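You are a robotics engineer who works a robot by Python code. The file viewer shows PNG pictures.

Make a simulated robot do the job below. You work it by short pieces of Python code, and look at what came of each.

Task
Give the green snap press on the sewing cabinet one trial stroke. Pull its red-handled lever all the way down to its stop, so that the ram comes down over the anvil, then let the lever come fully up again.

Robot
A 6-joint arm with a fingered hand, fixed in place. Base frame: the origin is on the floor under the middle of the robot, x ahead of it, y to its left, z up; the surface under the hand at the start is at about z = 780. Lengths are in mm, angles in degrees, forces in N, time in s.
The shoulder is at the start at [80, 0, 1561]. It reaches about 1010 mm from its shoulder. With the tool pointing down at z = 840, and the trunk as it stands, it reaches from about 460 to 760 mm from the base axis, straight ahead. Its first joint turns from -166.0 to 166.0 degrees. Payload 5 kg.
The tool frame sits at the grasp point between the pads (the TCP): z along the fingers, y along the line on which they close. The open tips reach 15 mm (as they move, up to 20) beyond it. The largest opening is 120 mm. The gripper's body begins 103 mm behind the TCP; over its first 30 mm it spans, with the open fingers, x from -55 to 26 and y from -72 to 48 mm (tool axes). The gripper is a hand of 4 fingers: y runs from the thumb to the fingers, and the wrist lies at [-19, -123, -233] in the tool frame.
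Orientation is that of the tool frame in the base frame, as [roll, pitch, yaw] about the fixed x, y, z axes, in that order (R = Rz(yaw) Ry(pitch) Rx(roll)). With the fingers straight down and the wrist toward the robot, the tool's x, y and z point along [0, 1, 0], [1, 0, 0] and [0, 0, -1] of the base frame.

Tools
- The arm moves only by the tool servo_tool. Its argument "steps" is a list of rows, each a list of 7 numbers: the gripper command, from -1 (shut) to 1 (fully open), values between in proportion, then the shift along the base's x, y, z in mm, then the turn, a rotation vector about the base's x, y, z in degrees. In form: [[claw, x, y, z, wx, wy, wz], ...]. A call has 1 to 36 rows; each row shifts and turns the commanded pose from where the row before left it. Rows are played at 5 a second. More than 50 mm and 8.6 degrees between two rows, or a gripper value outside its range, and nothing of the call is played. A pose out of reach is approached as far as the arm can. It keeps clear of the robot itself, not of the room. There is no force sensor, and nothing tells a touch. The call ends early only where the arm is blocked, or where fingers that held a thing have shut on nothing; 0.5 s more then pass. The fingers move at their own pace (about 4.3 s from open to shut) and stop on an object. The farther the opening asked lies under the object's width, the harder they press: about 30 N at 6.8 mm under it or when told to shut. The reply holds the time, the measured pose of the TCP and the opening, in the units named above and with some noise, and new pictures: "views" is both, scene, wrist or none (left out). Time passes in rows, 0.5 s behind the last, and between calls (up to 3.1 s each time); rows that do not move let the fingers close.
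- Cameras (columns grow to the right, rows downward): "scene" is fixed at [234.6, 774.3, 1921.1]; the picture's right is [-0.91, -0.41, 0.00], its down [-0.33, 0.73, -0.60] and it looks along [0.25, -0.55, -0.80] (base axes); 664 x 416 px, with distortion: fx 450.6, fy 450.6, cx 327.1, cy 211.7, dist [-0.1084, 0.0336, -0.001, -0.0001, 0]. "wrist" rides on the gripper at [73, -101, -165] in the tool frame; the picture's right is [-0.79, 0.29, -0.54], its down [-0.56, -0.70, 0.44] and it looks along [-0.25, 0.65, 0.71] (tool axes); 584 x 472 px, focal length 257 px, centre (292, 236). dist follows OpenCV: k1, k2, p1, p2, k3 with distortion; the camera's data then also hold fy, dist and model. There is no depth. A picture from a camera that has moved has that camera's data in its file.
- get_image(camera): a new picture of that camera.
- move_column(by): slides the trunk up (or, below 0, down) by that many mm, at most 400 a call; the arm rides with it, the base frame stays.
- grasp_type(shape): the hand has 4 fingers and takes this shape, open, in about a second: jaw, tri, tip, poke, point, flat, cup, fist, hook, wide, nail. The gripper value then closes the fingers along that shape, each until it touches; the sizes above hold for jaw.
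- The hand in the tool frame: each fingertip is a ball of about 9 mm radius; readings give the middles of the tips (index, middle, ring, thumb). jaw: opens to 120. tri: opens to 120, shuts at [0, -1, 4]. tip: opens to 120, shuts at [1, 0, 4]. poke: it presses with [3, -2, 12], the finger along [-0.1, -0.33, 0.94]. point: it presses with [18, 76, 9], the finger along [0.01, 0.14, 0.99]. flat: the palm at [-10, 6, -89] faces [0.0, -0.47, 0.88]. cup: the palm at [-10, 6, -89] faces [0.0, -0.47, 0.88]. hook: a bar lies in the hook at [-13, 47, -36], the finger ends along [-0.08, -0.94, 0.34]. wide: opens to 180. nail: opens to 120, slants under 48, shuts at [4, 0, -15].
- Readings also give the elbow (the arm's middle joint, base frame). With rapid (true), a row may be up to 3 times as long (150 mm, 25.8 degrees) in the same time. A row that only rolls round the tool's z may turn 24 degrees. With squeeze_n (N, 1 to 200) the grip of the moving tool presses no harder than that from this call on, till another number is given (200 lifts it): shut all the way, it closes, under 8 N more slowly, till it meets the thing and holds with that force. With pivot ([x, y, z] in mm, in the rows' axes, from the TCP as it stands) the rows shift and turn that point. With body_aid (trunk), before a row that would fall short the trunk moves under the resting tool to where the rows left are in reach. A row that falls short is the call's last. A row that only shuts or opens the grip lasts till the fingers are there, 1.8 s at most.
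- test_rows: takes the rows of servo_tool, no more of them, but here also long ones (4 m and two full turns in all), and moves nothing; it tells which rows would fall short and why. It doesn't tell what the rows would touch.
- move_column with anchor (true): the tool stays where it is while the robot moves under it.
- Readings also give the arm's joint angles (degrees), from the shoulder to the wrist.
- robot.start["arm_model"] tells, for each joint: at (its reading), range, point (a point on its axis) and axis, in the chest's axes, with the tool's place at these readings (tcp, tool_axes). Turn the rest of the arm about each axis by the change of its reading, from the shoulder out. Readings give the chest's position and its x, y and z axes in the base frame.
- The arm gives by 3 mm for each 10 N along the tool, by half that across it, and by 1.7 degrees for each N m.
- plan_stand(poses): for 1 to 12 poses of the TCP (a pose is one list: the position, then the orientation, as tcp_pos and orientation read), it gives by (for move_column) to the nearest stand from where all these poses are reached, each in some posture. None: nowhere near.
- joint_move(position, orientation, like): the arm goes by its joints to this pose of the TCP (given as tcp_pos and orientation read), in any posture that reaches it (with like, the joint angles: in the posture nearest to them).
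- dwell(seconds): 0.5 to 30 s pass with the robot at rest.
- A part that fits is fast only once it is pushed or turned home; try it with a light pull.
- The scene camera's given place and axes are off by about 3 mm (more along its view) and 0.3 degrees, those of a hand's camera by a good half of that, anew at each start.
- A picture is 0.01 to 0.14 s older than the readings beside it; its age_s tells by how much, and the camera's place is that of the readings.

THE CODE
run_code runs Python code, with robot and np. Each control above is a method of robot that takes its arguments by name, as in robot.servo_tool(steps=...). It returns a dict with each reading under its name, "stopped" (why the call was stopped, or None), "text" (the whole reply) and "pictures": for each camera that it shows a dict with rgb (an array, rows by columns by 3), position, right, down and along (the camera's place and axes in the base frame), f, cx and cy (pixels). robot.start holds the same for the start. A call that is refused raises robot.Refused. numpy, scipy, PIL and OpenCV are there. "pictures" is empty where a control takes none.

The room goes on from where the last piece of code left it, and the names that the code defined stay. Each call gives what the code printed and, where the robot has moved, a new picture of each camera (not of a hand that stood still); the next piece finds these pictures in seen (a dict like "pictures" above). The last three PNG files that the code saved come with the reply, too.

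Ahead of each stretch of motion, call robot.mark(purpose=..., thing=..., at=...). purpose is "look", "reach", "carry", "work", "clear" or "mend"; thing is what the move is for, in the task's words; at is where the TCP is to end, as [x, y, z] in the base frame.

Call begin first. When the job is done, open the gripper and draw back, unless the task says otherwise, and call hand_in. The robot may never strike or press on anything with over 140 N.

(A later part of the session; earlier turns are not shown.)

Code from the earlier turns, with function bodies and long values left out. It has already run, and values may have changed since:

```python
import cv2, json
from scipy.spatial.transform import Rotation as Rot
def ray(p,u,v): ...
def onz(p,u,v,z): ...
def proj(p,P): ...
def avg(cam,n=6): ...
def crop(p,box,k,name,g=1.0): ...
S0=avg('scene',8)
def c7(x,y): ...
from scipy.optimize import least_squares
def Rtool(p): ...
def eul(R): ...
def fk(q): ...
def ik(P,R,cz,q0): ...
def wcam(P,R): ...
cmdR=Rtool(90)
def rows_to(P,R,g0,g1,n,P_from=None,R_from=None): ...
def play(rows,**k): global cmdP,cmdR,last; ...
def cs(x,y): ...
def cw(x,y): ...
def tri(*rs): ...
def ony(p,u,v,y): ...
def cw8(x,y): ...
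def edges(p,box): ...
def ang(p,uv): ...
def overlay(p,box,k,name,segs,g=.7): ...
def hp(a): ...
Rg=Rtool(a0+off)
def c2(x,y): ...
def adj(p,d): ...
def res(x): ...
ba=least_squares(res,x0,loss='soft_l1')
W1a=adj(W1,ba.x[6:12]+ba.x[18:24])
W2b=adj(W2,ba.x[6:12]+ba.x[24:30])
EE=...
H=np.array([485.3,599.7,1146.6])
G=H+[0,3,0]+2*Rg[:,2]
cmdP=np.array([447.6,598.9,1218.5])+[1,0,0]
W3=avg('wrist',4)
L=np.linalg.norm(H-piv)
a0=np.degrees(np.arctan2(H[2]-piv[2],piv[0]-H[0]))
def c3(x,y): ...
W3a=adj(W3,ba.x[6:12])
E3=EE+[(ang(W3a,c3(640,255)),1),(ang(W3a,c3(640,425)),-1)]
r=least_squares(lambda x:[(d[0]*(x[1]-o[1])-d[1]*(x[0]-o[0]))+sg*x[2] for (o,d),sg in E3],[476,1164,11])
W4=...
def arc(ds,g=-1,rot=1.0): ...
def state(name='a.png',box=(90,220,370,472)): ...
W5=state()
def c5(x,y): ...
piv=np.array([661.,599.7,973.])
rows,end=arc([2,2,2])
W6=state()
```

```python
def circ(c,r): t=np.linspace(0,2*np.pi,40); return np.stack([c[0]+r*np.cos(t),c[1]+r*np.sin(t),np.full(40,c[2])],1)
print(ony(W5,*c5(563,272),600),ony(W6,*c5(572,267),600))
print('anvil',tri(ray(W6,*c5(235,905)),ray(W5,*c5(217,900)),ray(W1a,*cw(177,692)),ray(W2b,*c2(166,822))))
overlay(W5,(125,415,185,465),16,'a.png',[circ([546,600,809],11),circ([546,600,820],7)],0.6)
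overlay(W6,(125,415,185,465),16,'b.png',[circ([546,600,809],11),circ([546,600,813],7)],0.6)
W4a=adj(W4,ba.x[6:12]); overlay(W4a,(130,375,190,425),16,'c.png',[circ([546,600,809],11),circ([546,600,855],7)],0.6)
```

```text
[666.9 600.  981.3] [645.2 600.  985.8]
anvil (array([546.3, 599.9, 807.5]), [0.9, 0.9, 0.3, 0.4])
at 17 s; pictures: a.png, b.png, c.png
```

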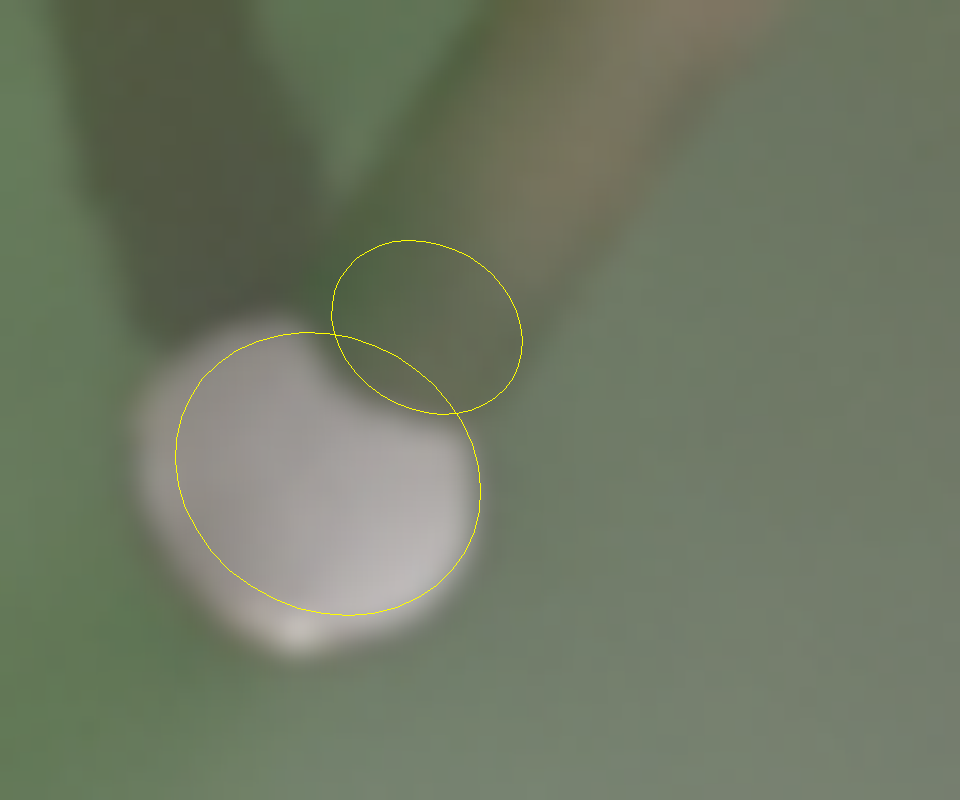

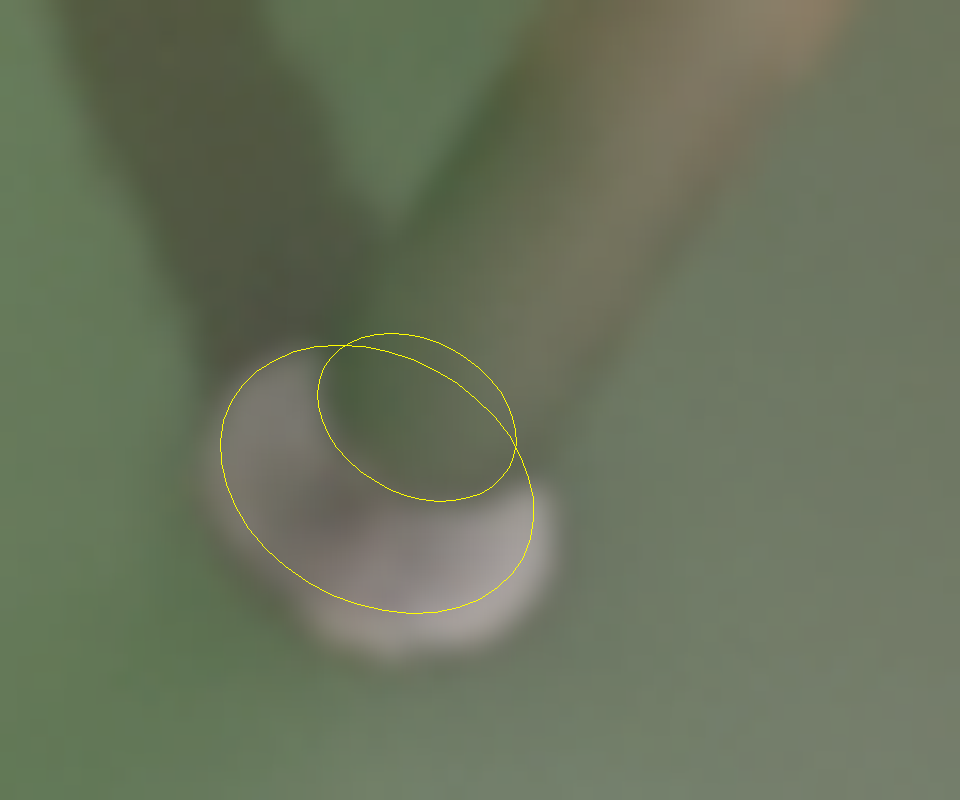

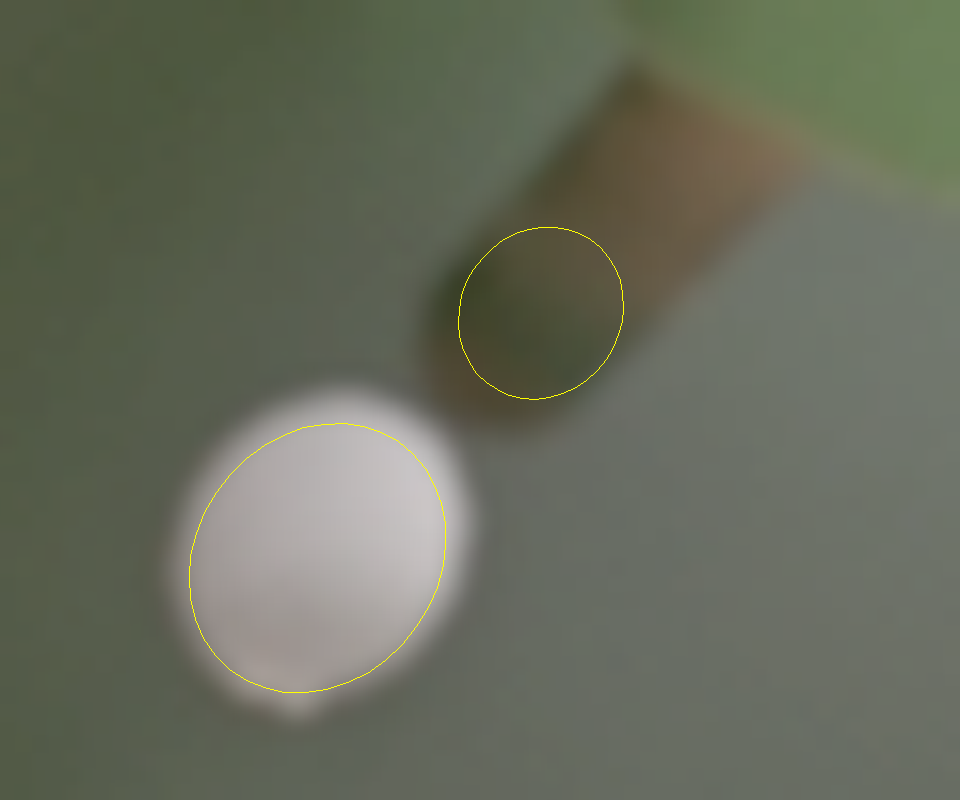

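```python
piv=np.array([655.,599.7,980.])
rows,end=arc([1,0.8,0.7,0.5])
for r_ in rows: r_[1]+=0.3
robot.mark(purpose='work',thing='red-handled lever of the snap press',at=end)
play(rows); W7=state()
overlay(W7,(125,415,185,465),16,'b.png',[circ([546,600,809],11),circ([546,600,811],7)],0.6)
```

```text
clock: 17.9
tcp_pos: [421.3, 604.0, 1009.5]
orientation: [116.8, 0.1, 89.9]
width: 16.0
shape: jaw
fingertips: [[8.5, 17.0, 4.9], [-15.5, 17.3, 3.8], [-35.9, 18.1, 0.0], [0.4, -17.9, 3.1]]
joint angles: [-82.5, 35.2, 0.0, 80.8, -96.0, -78.9, 65.2]
elbow: [117.3, 266.5, 892.4]
joints allow a turn about the tool's z of: [60.0, -160.0]
trunk travel left (down, up): [-480.0, 360.0]
chest position: [-0.7, 0.2, 1201.9]
chest axes: [[1.0, 0.0001, -0.0002], [-0.0001, 1.0, 0.0003], [0.0002, -0.0003, 1.0]]
stopped None cmd [ 419.2  602.7 1005.5] [117.  -0.  90.]
angle 7.2 lag up 4.2 radial out -1.6 y 1.3 rot [-0.1 -0.2 -0.1]
at 18 s; pictures: scene, wrist, a.png, b.png
```

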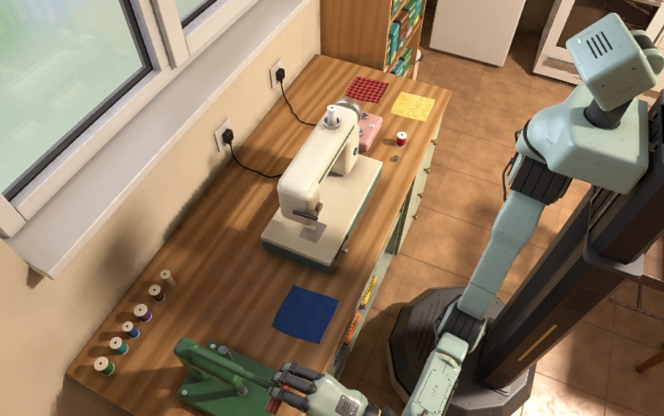

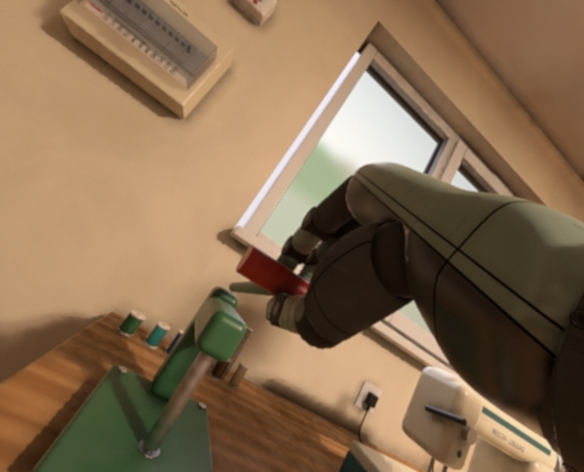

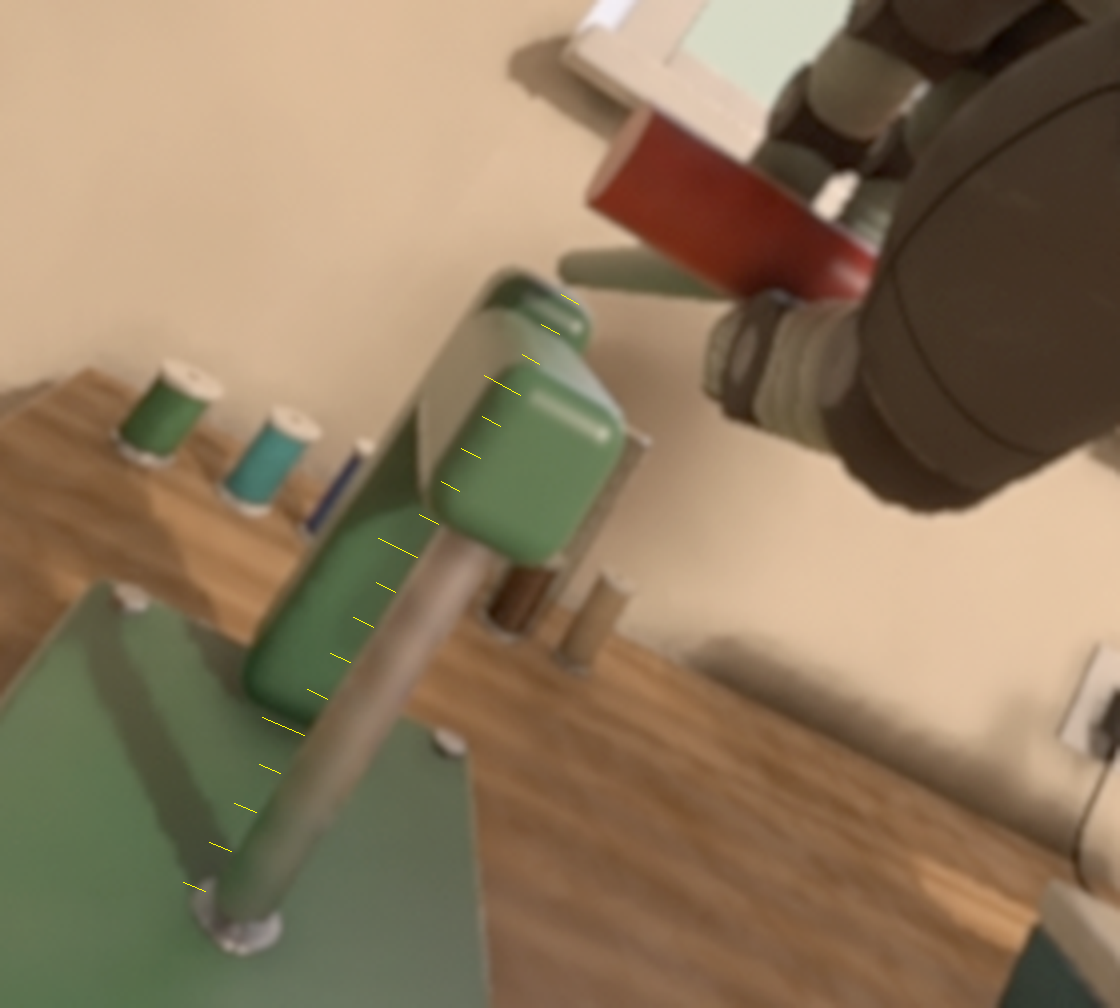

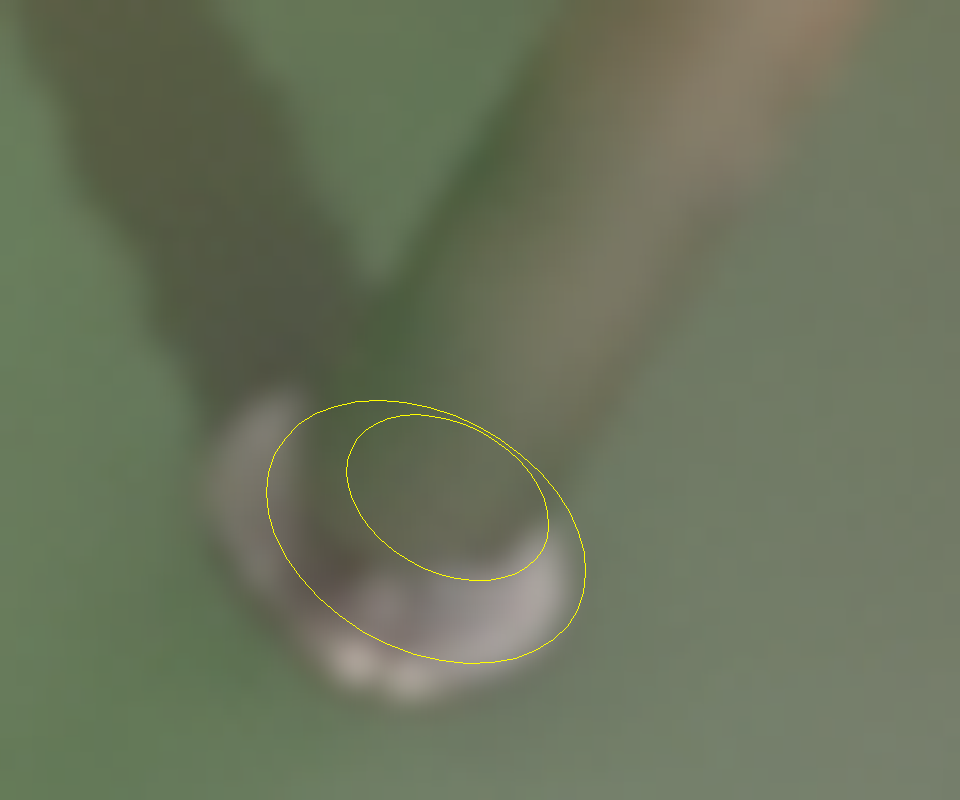

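```python
S7=avg('scene',4)
rows,end=arc([0.6,0.6])
robot.mark(purpose='work',thing='red-handled lever of the snap press',at=end)
play(rows); W8=state()
overlay(W8,(125,415,185,465),16,'b.png',[circ([546,600,809],11),circ([546,600,811],7)],0.6)
print(W6['position'],W7['position'],W8['position'])
```

```text
clock: 18.8
tcp_pos: [419.5, 602.3, 1003.7]
orientation: [115.4, 0.4, 90.2]
width: 16.2
shape: jaw
fingertips: [[6.6, 17.1, 4.6], [-15.5, 17.3, 3.8], [-34.9, 18.4, -0.2], [0.4, -17.9, 3.1]]
joint angles: [-82.5, 34.4, 0.0, 80.1, -97.5, -78.2, 66.7]
elbow: [112.9, 257.4, 887.8]
joints allow a turn about the tool's z of: [60.0, -160.0]
trunk travel left (down, up): [-480.0, 360.0]
chest position: [-0.6, 0.6, 1201.9]
chest axes: [[1.0, 0.0, -0.0003], [0.0, 1.0, -0.0001], [0.0003, 0.0001, 1.0]]
stopped None cmd [ 418.7  602.7 1000.6] [115.8  -0.   90. ]
angle 5.7 lag up 3.2 radial out -0.5 y -0.4 rot [-0.4 -0.4  0.2]
[ 228.78336331  672.53096938 1014.75127973] [228.77942125 675.23056248 993.56602735] [228.97963946 674.63174344 982.47689523]
at 19 s; pictures: scene, wrist, a.png, b.png
```

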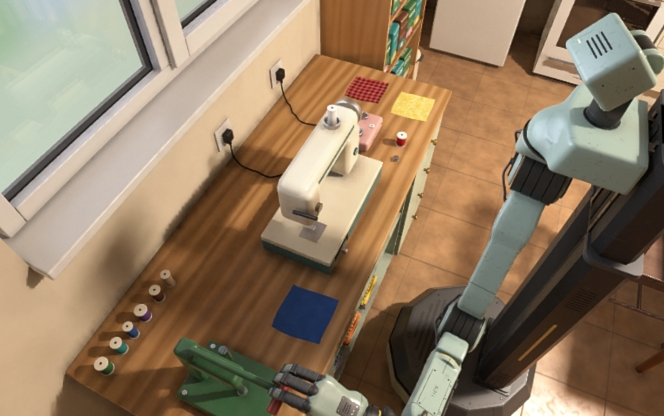

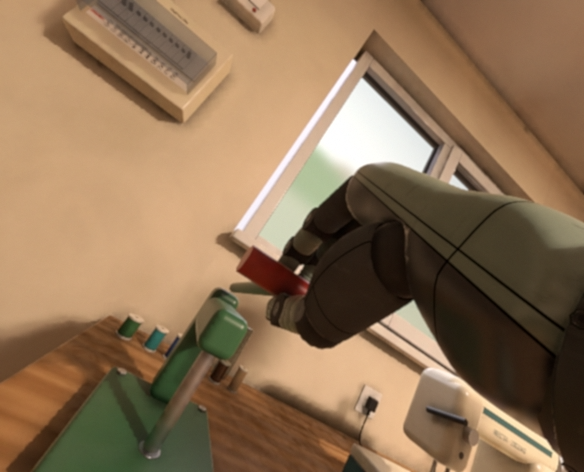

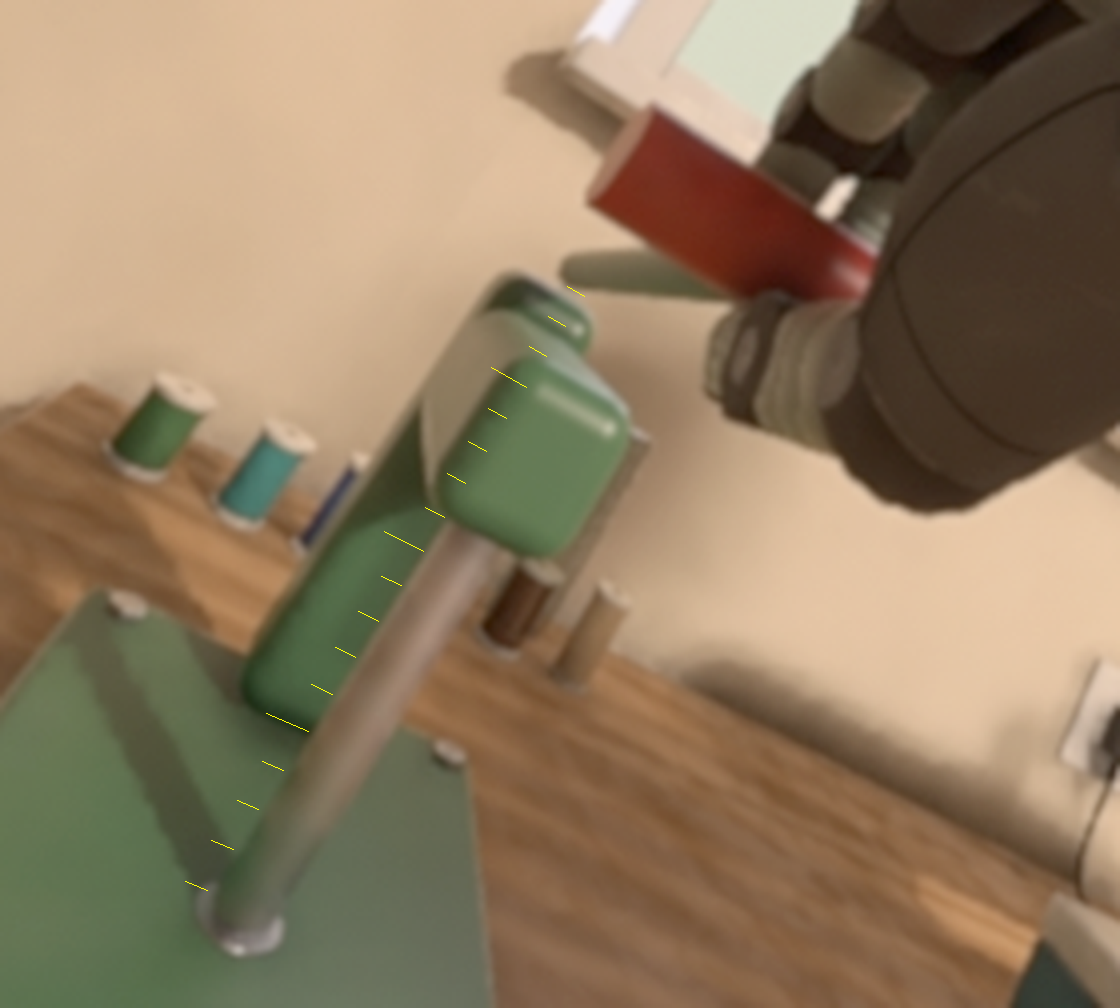

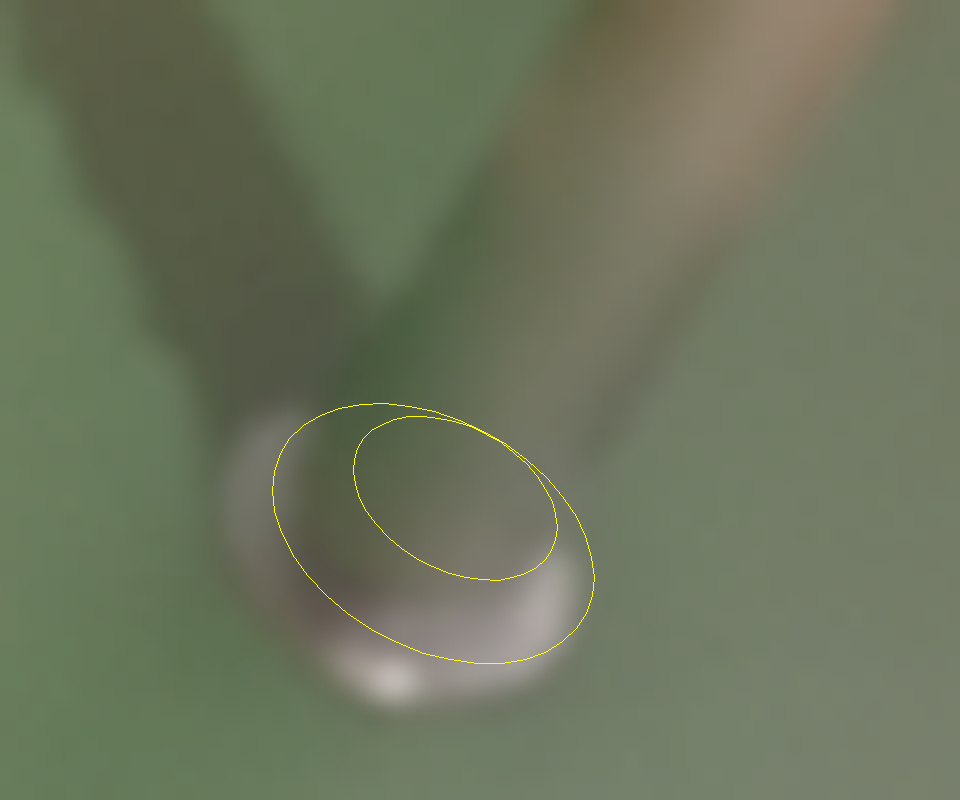

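```python
rows,end=arc([0.7,0.7,0.6])
robot.mark(purpose='work',thing='red-handled lever of the snap press',at=end)
play(rows); W9=state()
overlay(W9,(125,415,185,465),16,'b.png',[circ([546,600,809],11),circ([546,600,811],7)],0.6)
```

```text
clock: 19.6
tcp_pos: [418.6, 603.0, 998.7]
orientation: [113.5, 0.1, 90.4]
width: 16.1
shape: jaw
fingertips: [[6.8, 17.7, 5.2], [-15.2, 18.1, 5.5], [-34.8, 19.4, 0.4], [0.4, -16.6, 3.1]]
joint angles: [-82.5, 33.7, 0.0, 78.6, -99.7, -77.8, 69.5]
elbow: [115.8, 254.3, 885.8]
joints allow a turn about the tool's z of: [60.0, -170.0]
trunk travel left (down, up): [-480.0, 360.0]
chest position: [-0.8, 0.0, 1202.0]
chest axes: [[1.0, 0.0, -0.0001], [0.0, 1.0, 0.0005], [0.0001, -0.0005, 1.0]]
stopped None cmd [418.1 602.7 992.3] [113.8  -0.   90. ]
angle 4.5 lag up 6.4 radial out 0.0 y 0.3 rot [-0.1 -0.3  0.4]
at 20 s; pictures: scene, wrist, a.png, b.png
```

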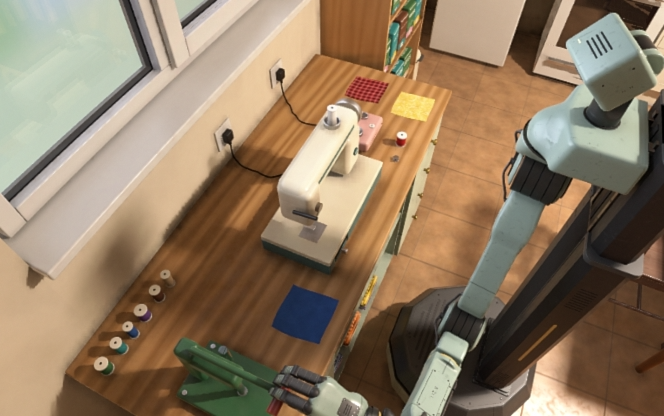

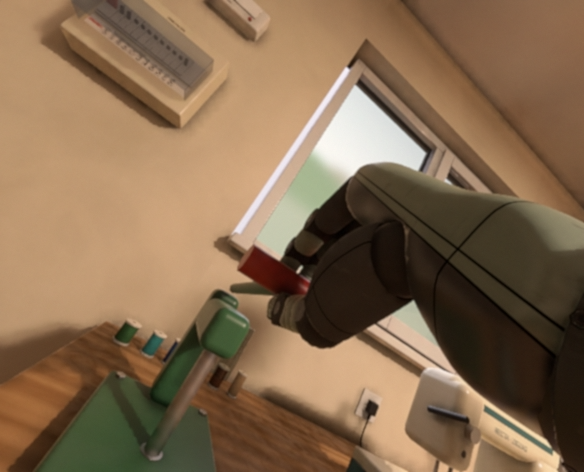

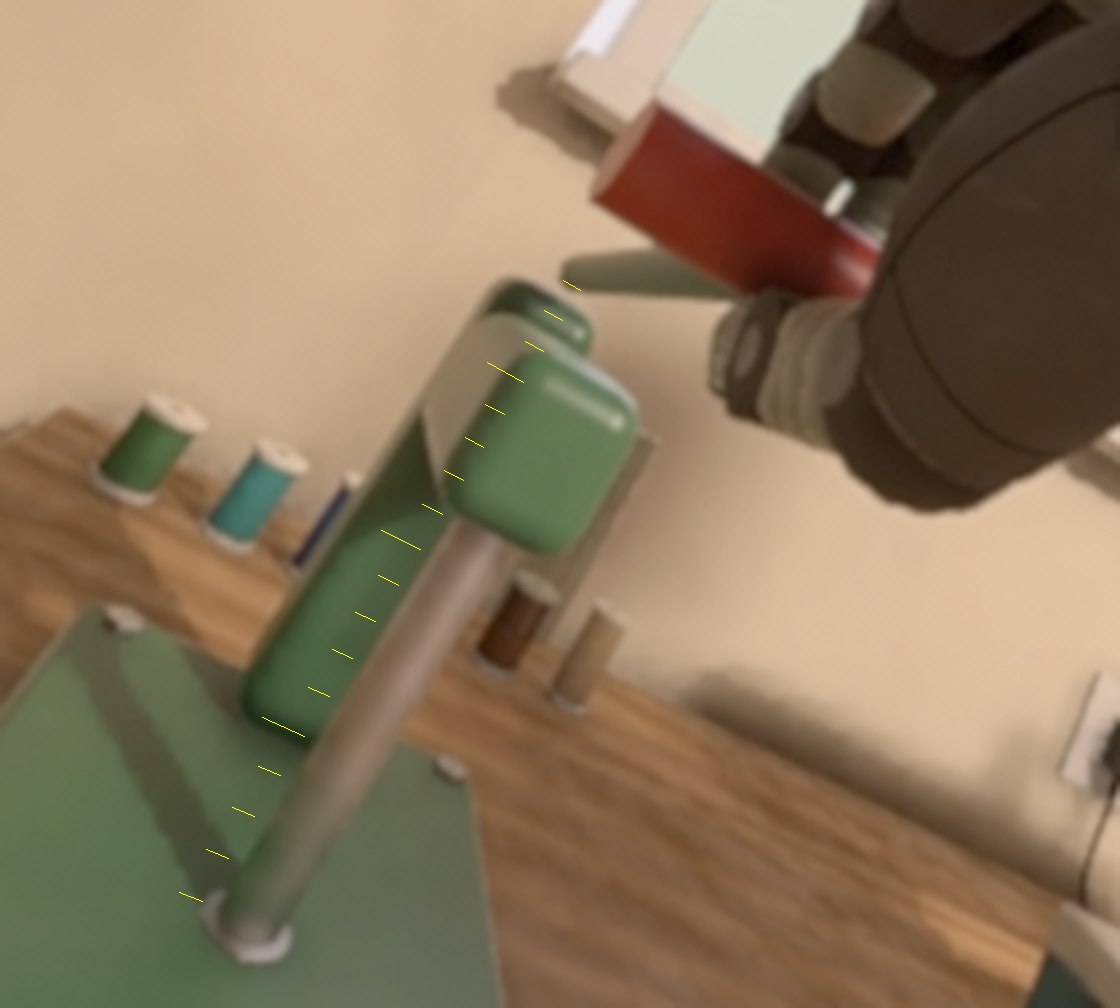

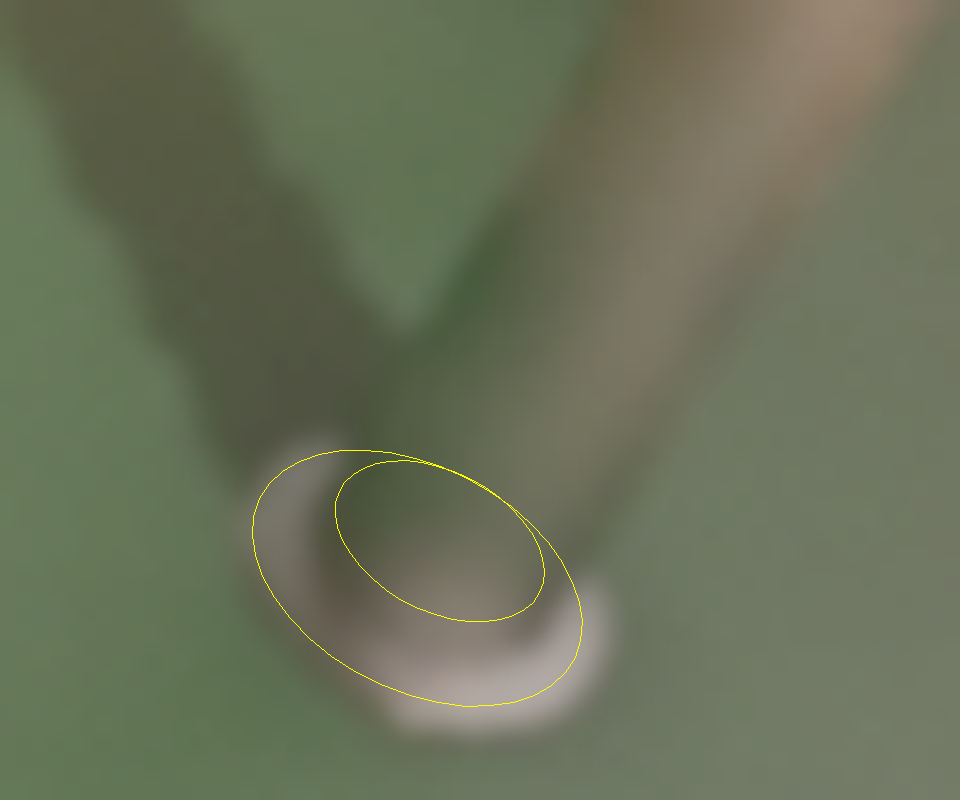

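```python
rows,end=arc([0.4,0.4],rot=0)
robot.mark(purpose='work',thing='red-handled lever of the snap press',at=end)
play(rows); W10=state()
overlay(W10,(125,415,185,465),16,'b.png',[circ([546,600,809],11),circ([546,600,811],7)],0.6)
g=lambda W,b: cv2.cvtColor(W['rgb'],cv2.COLOR_RGB2GRAY)[b[1]:b[3],b[0]:b[2]].astype(np.float32)
for n,b in dict(head=(190,295,260,370),handle=(232,240,275,285),anvil=(130,425,185,470),window=(330,30,400,110)).items():
    M=np.eye(2,3,dtype=np.float32); print(n,cv2.findTransformECC(g(W9,b),g(W10,b),M,cv2.MOTION_TRANSLATION)[1][:,2].round(2))
```

```text
clock: 20.4
tcp_pos: [419.2, 602.4, 995.3]
orientation: [113.4, 0.1, 90.3]
width: 15.7
shape: jaw
fingertips: [[6.8, 19.2, 5.0], [-14.3, 20.1, 5.3], [-34.2, 22.6, 0.4], [-0.1, -13.9, 1.7]]
joint angles: [-82.5, 33.6, 0.0, 78.4, -99.9, -77.9, 69.9]
elbow: [112.7, 256.6, 884.1]
joints allow a turn about the tool's z of: [60.0, -170.0]
trunk travel left (down, up): [-480.0, 360.0]
chest position: [-0.9, -0.1, 1201.9]
chest axes: [[1.0, -0.0001, 0.0], [0.0001, 1.0, 0.0006], [0.0, -0.0006, 1.0]]
stopped None cmd [418.  602.7 989. ] [113.8  -0.   90. ]
angle 3.7 lag up 6.3 radial out -0.8 y -0.3 rot [-0.1 -0.4  0.3]
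head [ 0.22 -1.57]
handle [ 0.72 -2.13]
anvil [ 0.44 -1.91]
window [-0.57  0.03]
at 20 s; pictures: scene, wrist, a.png, b.png
```

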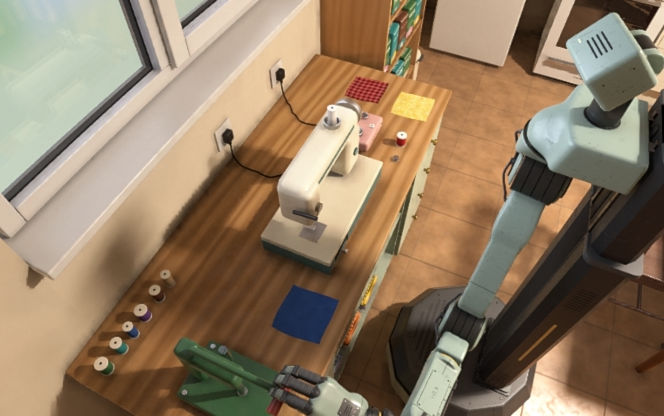

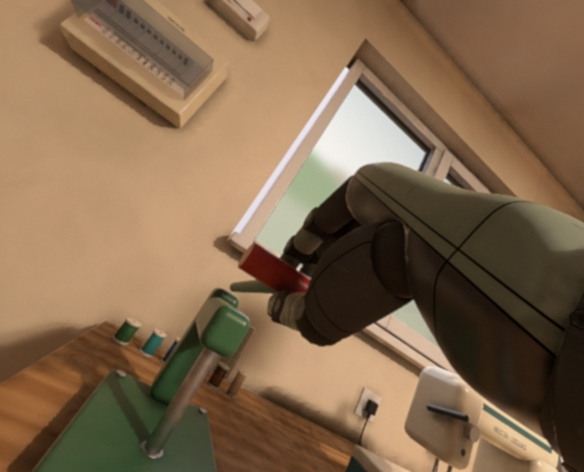

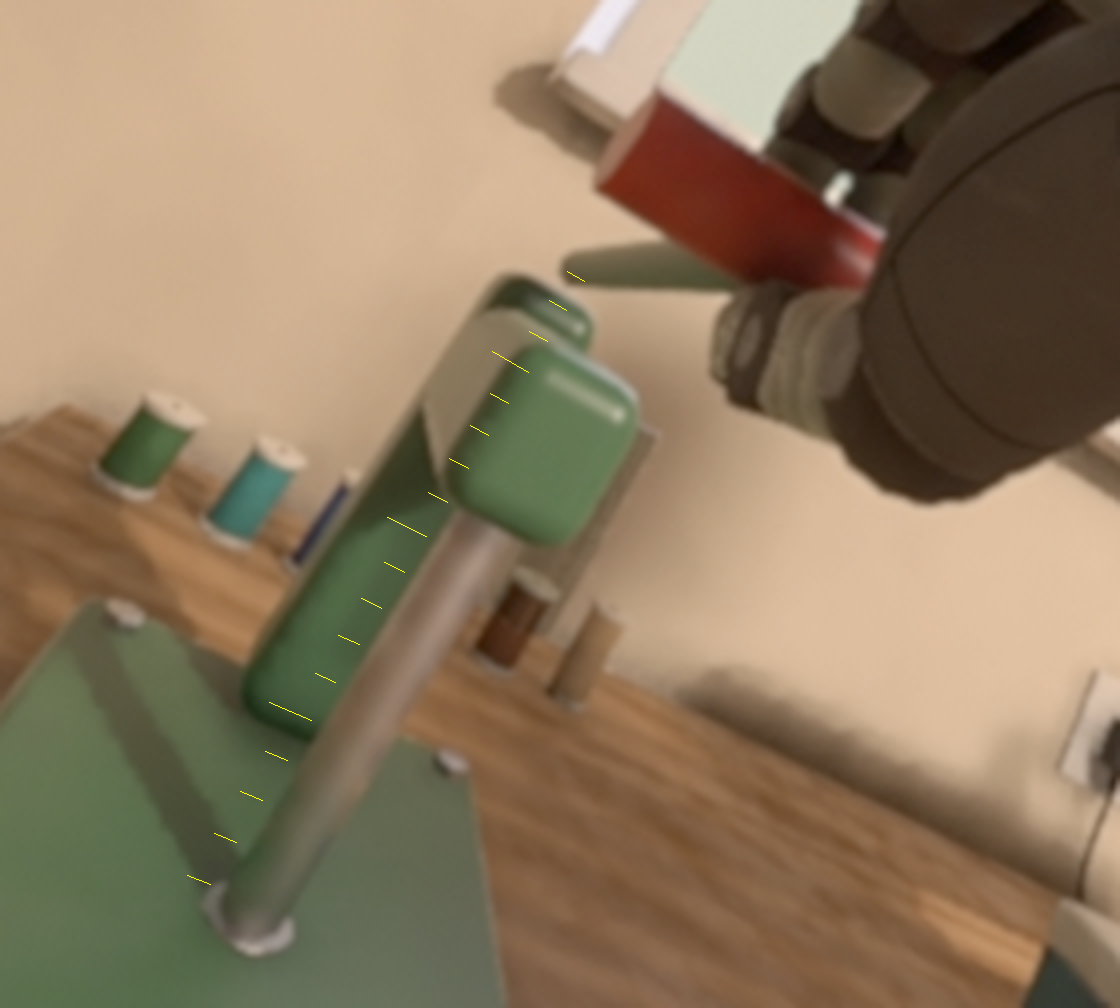

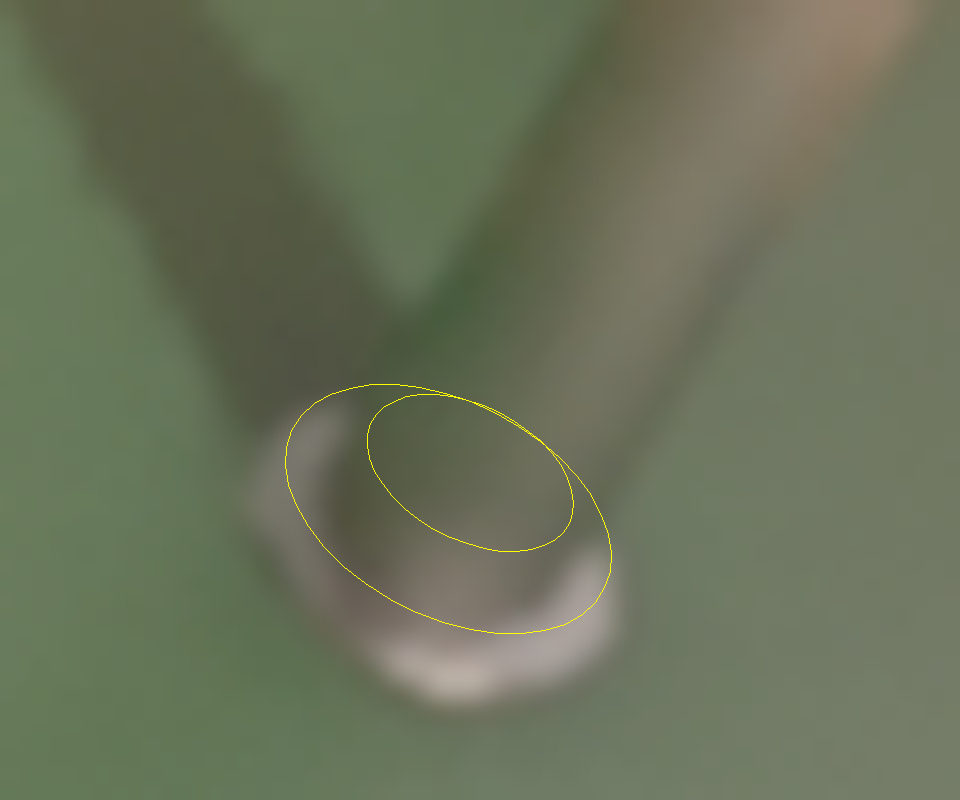

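```python
T=np.array([(486.2,1144.3),(427.5,1044.8),(422.5,1019.7),(421.3,1009.5),(419.5,1003.7),(418.6,998.7)])
r=least_squares(lambda x:np.r_[np.linalg.norm(T-x[:2],axis=1)-x[2],(x[0]-655)/10],[650,980,230]); print(r.x,r.fun.round(1))
piv=np.array([r.x[0],599.7,r.x[1]])
def pol(P): d=P-piv; return np.degrees(np.arctan2(d[2],-d[0])),np.hypot(d[0],d[2])
(a1,r1),(a2,r2)=pol(cmdP),pol(G); print(a1,r1,a2,r2)
n=13; t=np.linspace(0,1,n+1); u=0.4*t+0.6*(3*t**2-2*t**3)
w=Rot.from_matrix(Rg@cmdR.T).as_rotvec(degrees=True)
Ps=[np.array([piv[0]-(r1+(r2-r1)*k)*np.cos(np.radians(a1+(a2-a1)*k)),G[1],piv[2]+(r1+(r2-r1)*k)*np.sin(np.radians(a1+(a2-a1)*k))]) for k in u]
rows=[[-1]+[float(x) for x in Ps[i+1]-Ps[i]]+[float(x) for x in w*(u[i+1]-u[i])] for i in range(n)]
robot.mark(purpose='work',thing='red-handled lever of the snap press, let up again',at=[float(x) for x in G])
play(rows); W11=state()
```

```text
[655.46396945 978.30696088 237.07483989] [-0.   0.4 -0.5 -0.8  0.3  0.7  0. ]
2.5867938707232754 237.73132888629763 44.52360000630677 237.4424743095086
clock: 23.2
tcp_pos: [485.8, 602.5, 1140.6]
orientation: [154.2, 0.4, 89.9]
width: 16.9
shape: jaw
fingertips: [[7.1, 17.0, 4.9], [-14.5, 18.3, 5.0], [-36.8, 19.7, 0.3], [0.3, -16.4, 1.7]]
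joint angles: [-71.7, 62.7, 0.0, 80.4, -59.7, -101.5, 35.3]
elbow: [197.4, 360.0, 1050.6]
joints allow a turn about the tool's z of: [40.0, -110.0]
trunk travel left (down, up): [-480.0, 360.0]
chest position: [3.1, 2.4, 1201.2]
chest axes: [[1.0, 0.0001, -0.0004], [-0.0001, 1.0, -0.0007], [0.0004, 0.0007, 1.0]]
stopped None cmd [ 486.2  602.7 1144.8] [154.  -0.  90.]
angle 43.7 lag up -3.3 radial out -2.6 y -0.2 rot [-0.4  0.2 -0.1]
at 23 s; pictures: scene, wrist, a.png
```

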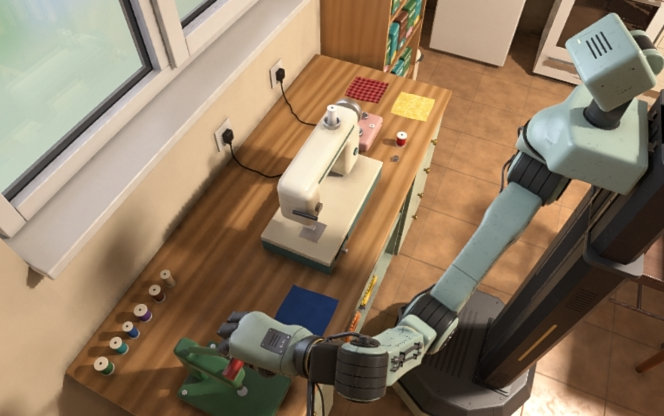

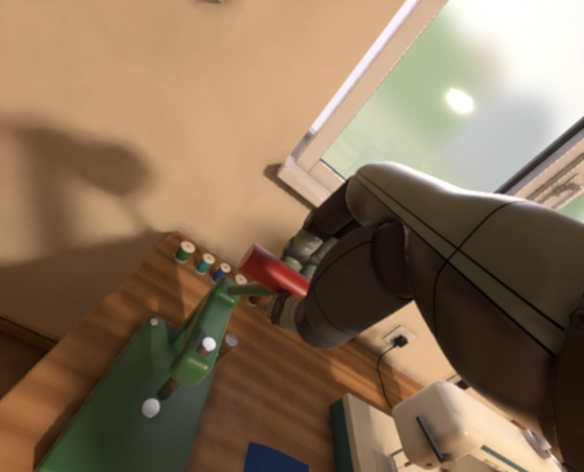

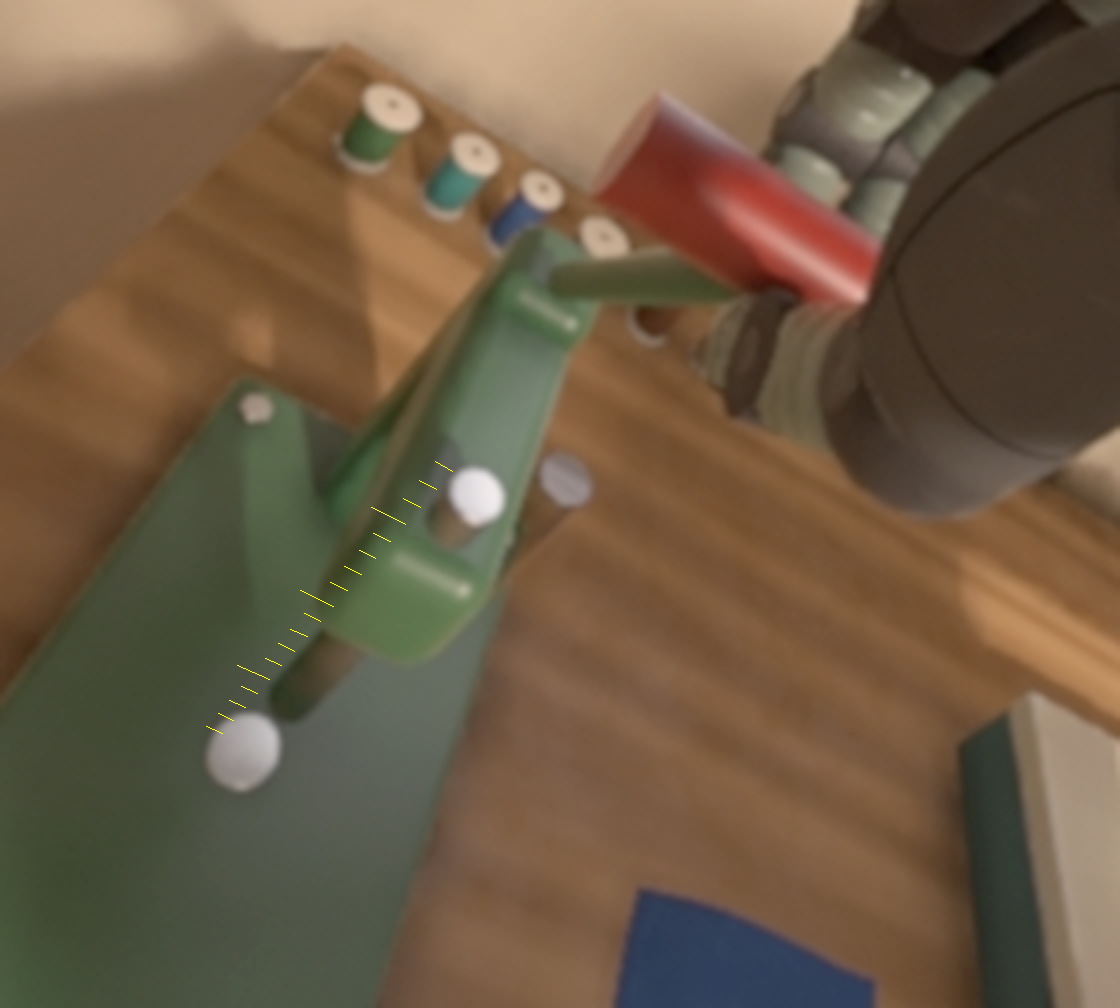

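```python
out=G-130*Rg[:,2]+[-15,-45,0]
rows=[[-0.1,0,0,0,0,0,0]]+rows_to(out,Rg,-0.1,1,8)
t=robot.test_rows(steps=rows); print(t['text'])
if 'every row is in reach' in t['text']:
    robot.mark(purpose='clear',thing='red handle of the snap press lever',at=[float(x) for x in out])
    play(rows)
    S1=avg('scene',6); W12=adj(avg('wrist',4),ba.x[6:12])
    segs=[[H-[0,45,0],H+[0,45,0]],[H,piv],circ([546,600,977],8),circ([546,600,809],12)]
    overlay(adj(S1,ba.x[:6]),(165,320,305,416),9,'a.png',segs); overlay(W12,(60,240,300,450),5,'b.png',segs)
    for n,b in dict(handle_end=(218,362,242,386),column=(170,335,200,362),base=(175,385,200,405)).items():
        print(n,cv2.findTransformECC(g(S0,b),g(S1,b),np.eye(2,3,dtype=np.float32),cv2.MOTION_TRANSLATION)[1][:,2].round(2))
```

```text
every row is in reach
fingertips at the last pose, as now bent (base frame): [[431.0, 564.0, 1264.0], [432.0, 543.0, 1265.0], [432.0, 521.0, 1270.0], [400.0, 557.0, 1252.0]]
clock: 26.9
tcp_pos: [412.6, 557.4, 1261.3]
orientation: [154.1, 0.3, 89.9]
width: 105.1
shape: jaw
fingertips: [[9.0, 61.2, 4.1], [-14.2, 60.7, 4.3], [-35.8, 61.2, 0.3], [0.0, -62.6, 3.5]]
joint angles: [-77.4, 71.8, 0.0, 88.2, -68.8, -111.2, 20.9]
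elbow: [166.4, 387.7, 1110.0]
joints allow a turn about the tool's z of: [20.0, -40.0]
trunk travel left (down, up): [-480.0, 360.0]
chest position: [2.6, 1.9, 1201.4]
chest axes: [[1.0, 0.0, 0.0001], [0.0, 1.0, -0.0002], [-0.0001, 0.0002, 1.0]]
stopped None cmd [ 414.2  557.7 1261.7] [154.  -0.  90.]
handle_end [-0.09 -0.36]
column [-0.93 -0.83]
base [0.11 0.05]
at 27 s; pictures: scene, wrist, a.png, b.png
```

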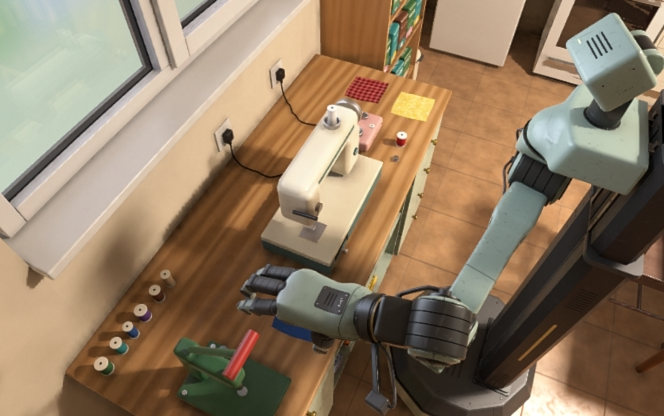

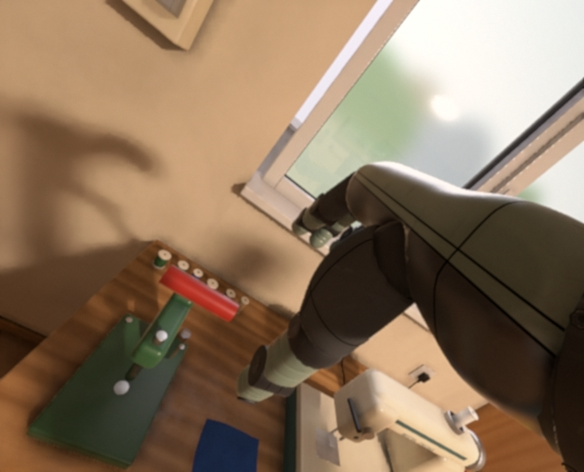

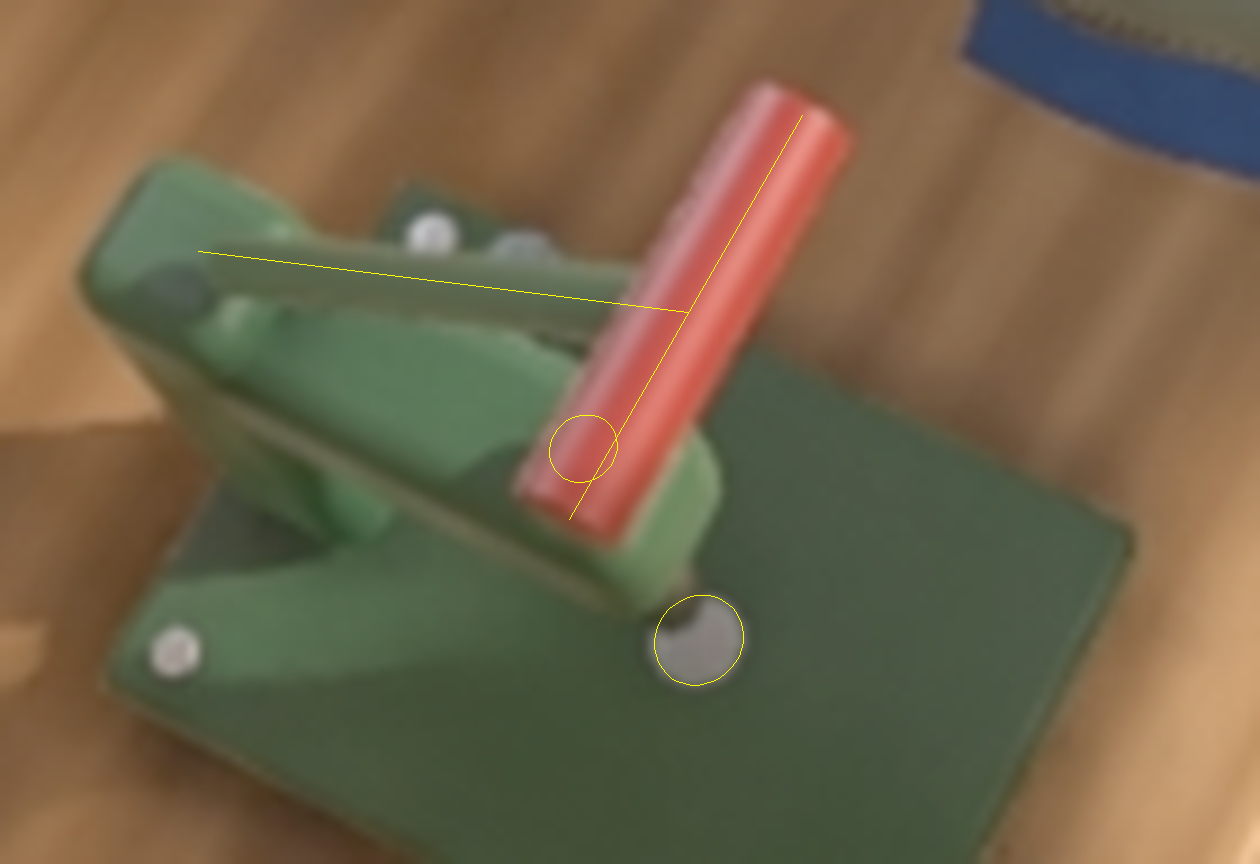

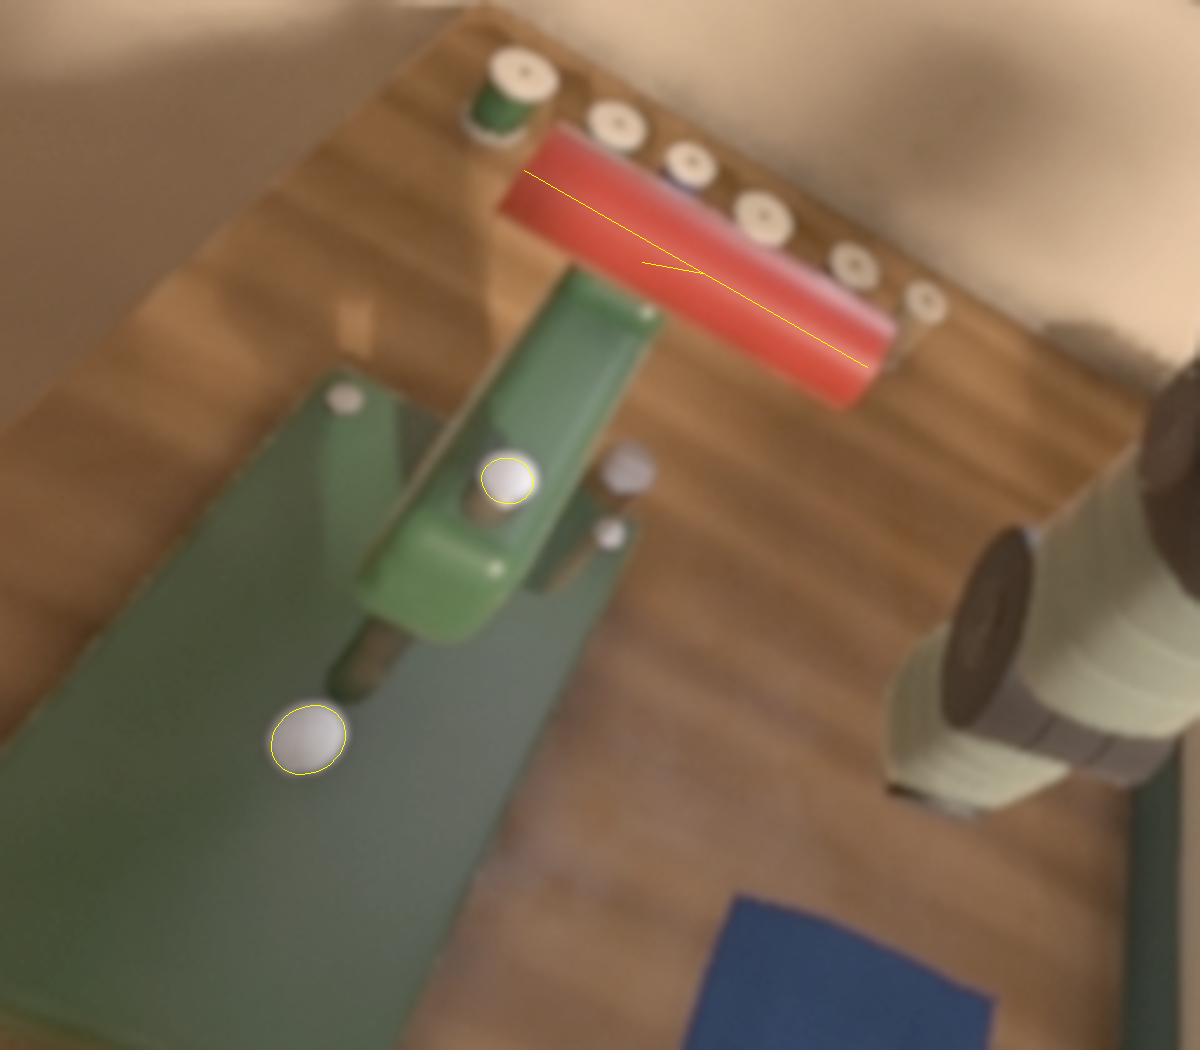

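Request:
hand_in()

```text
Handed in.
```

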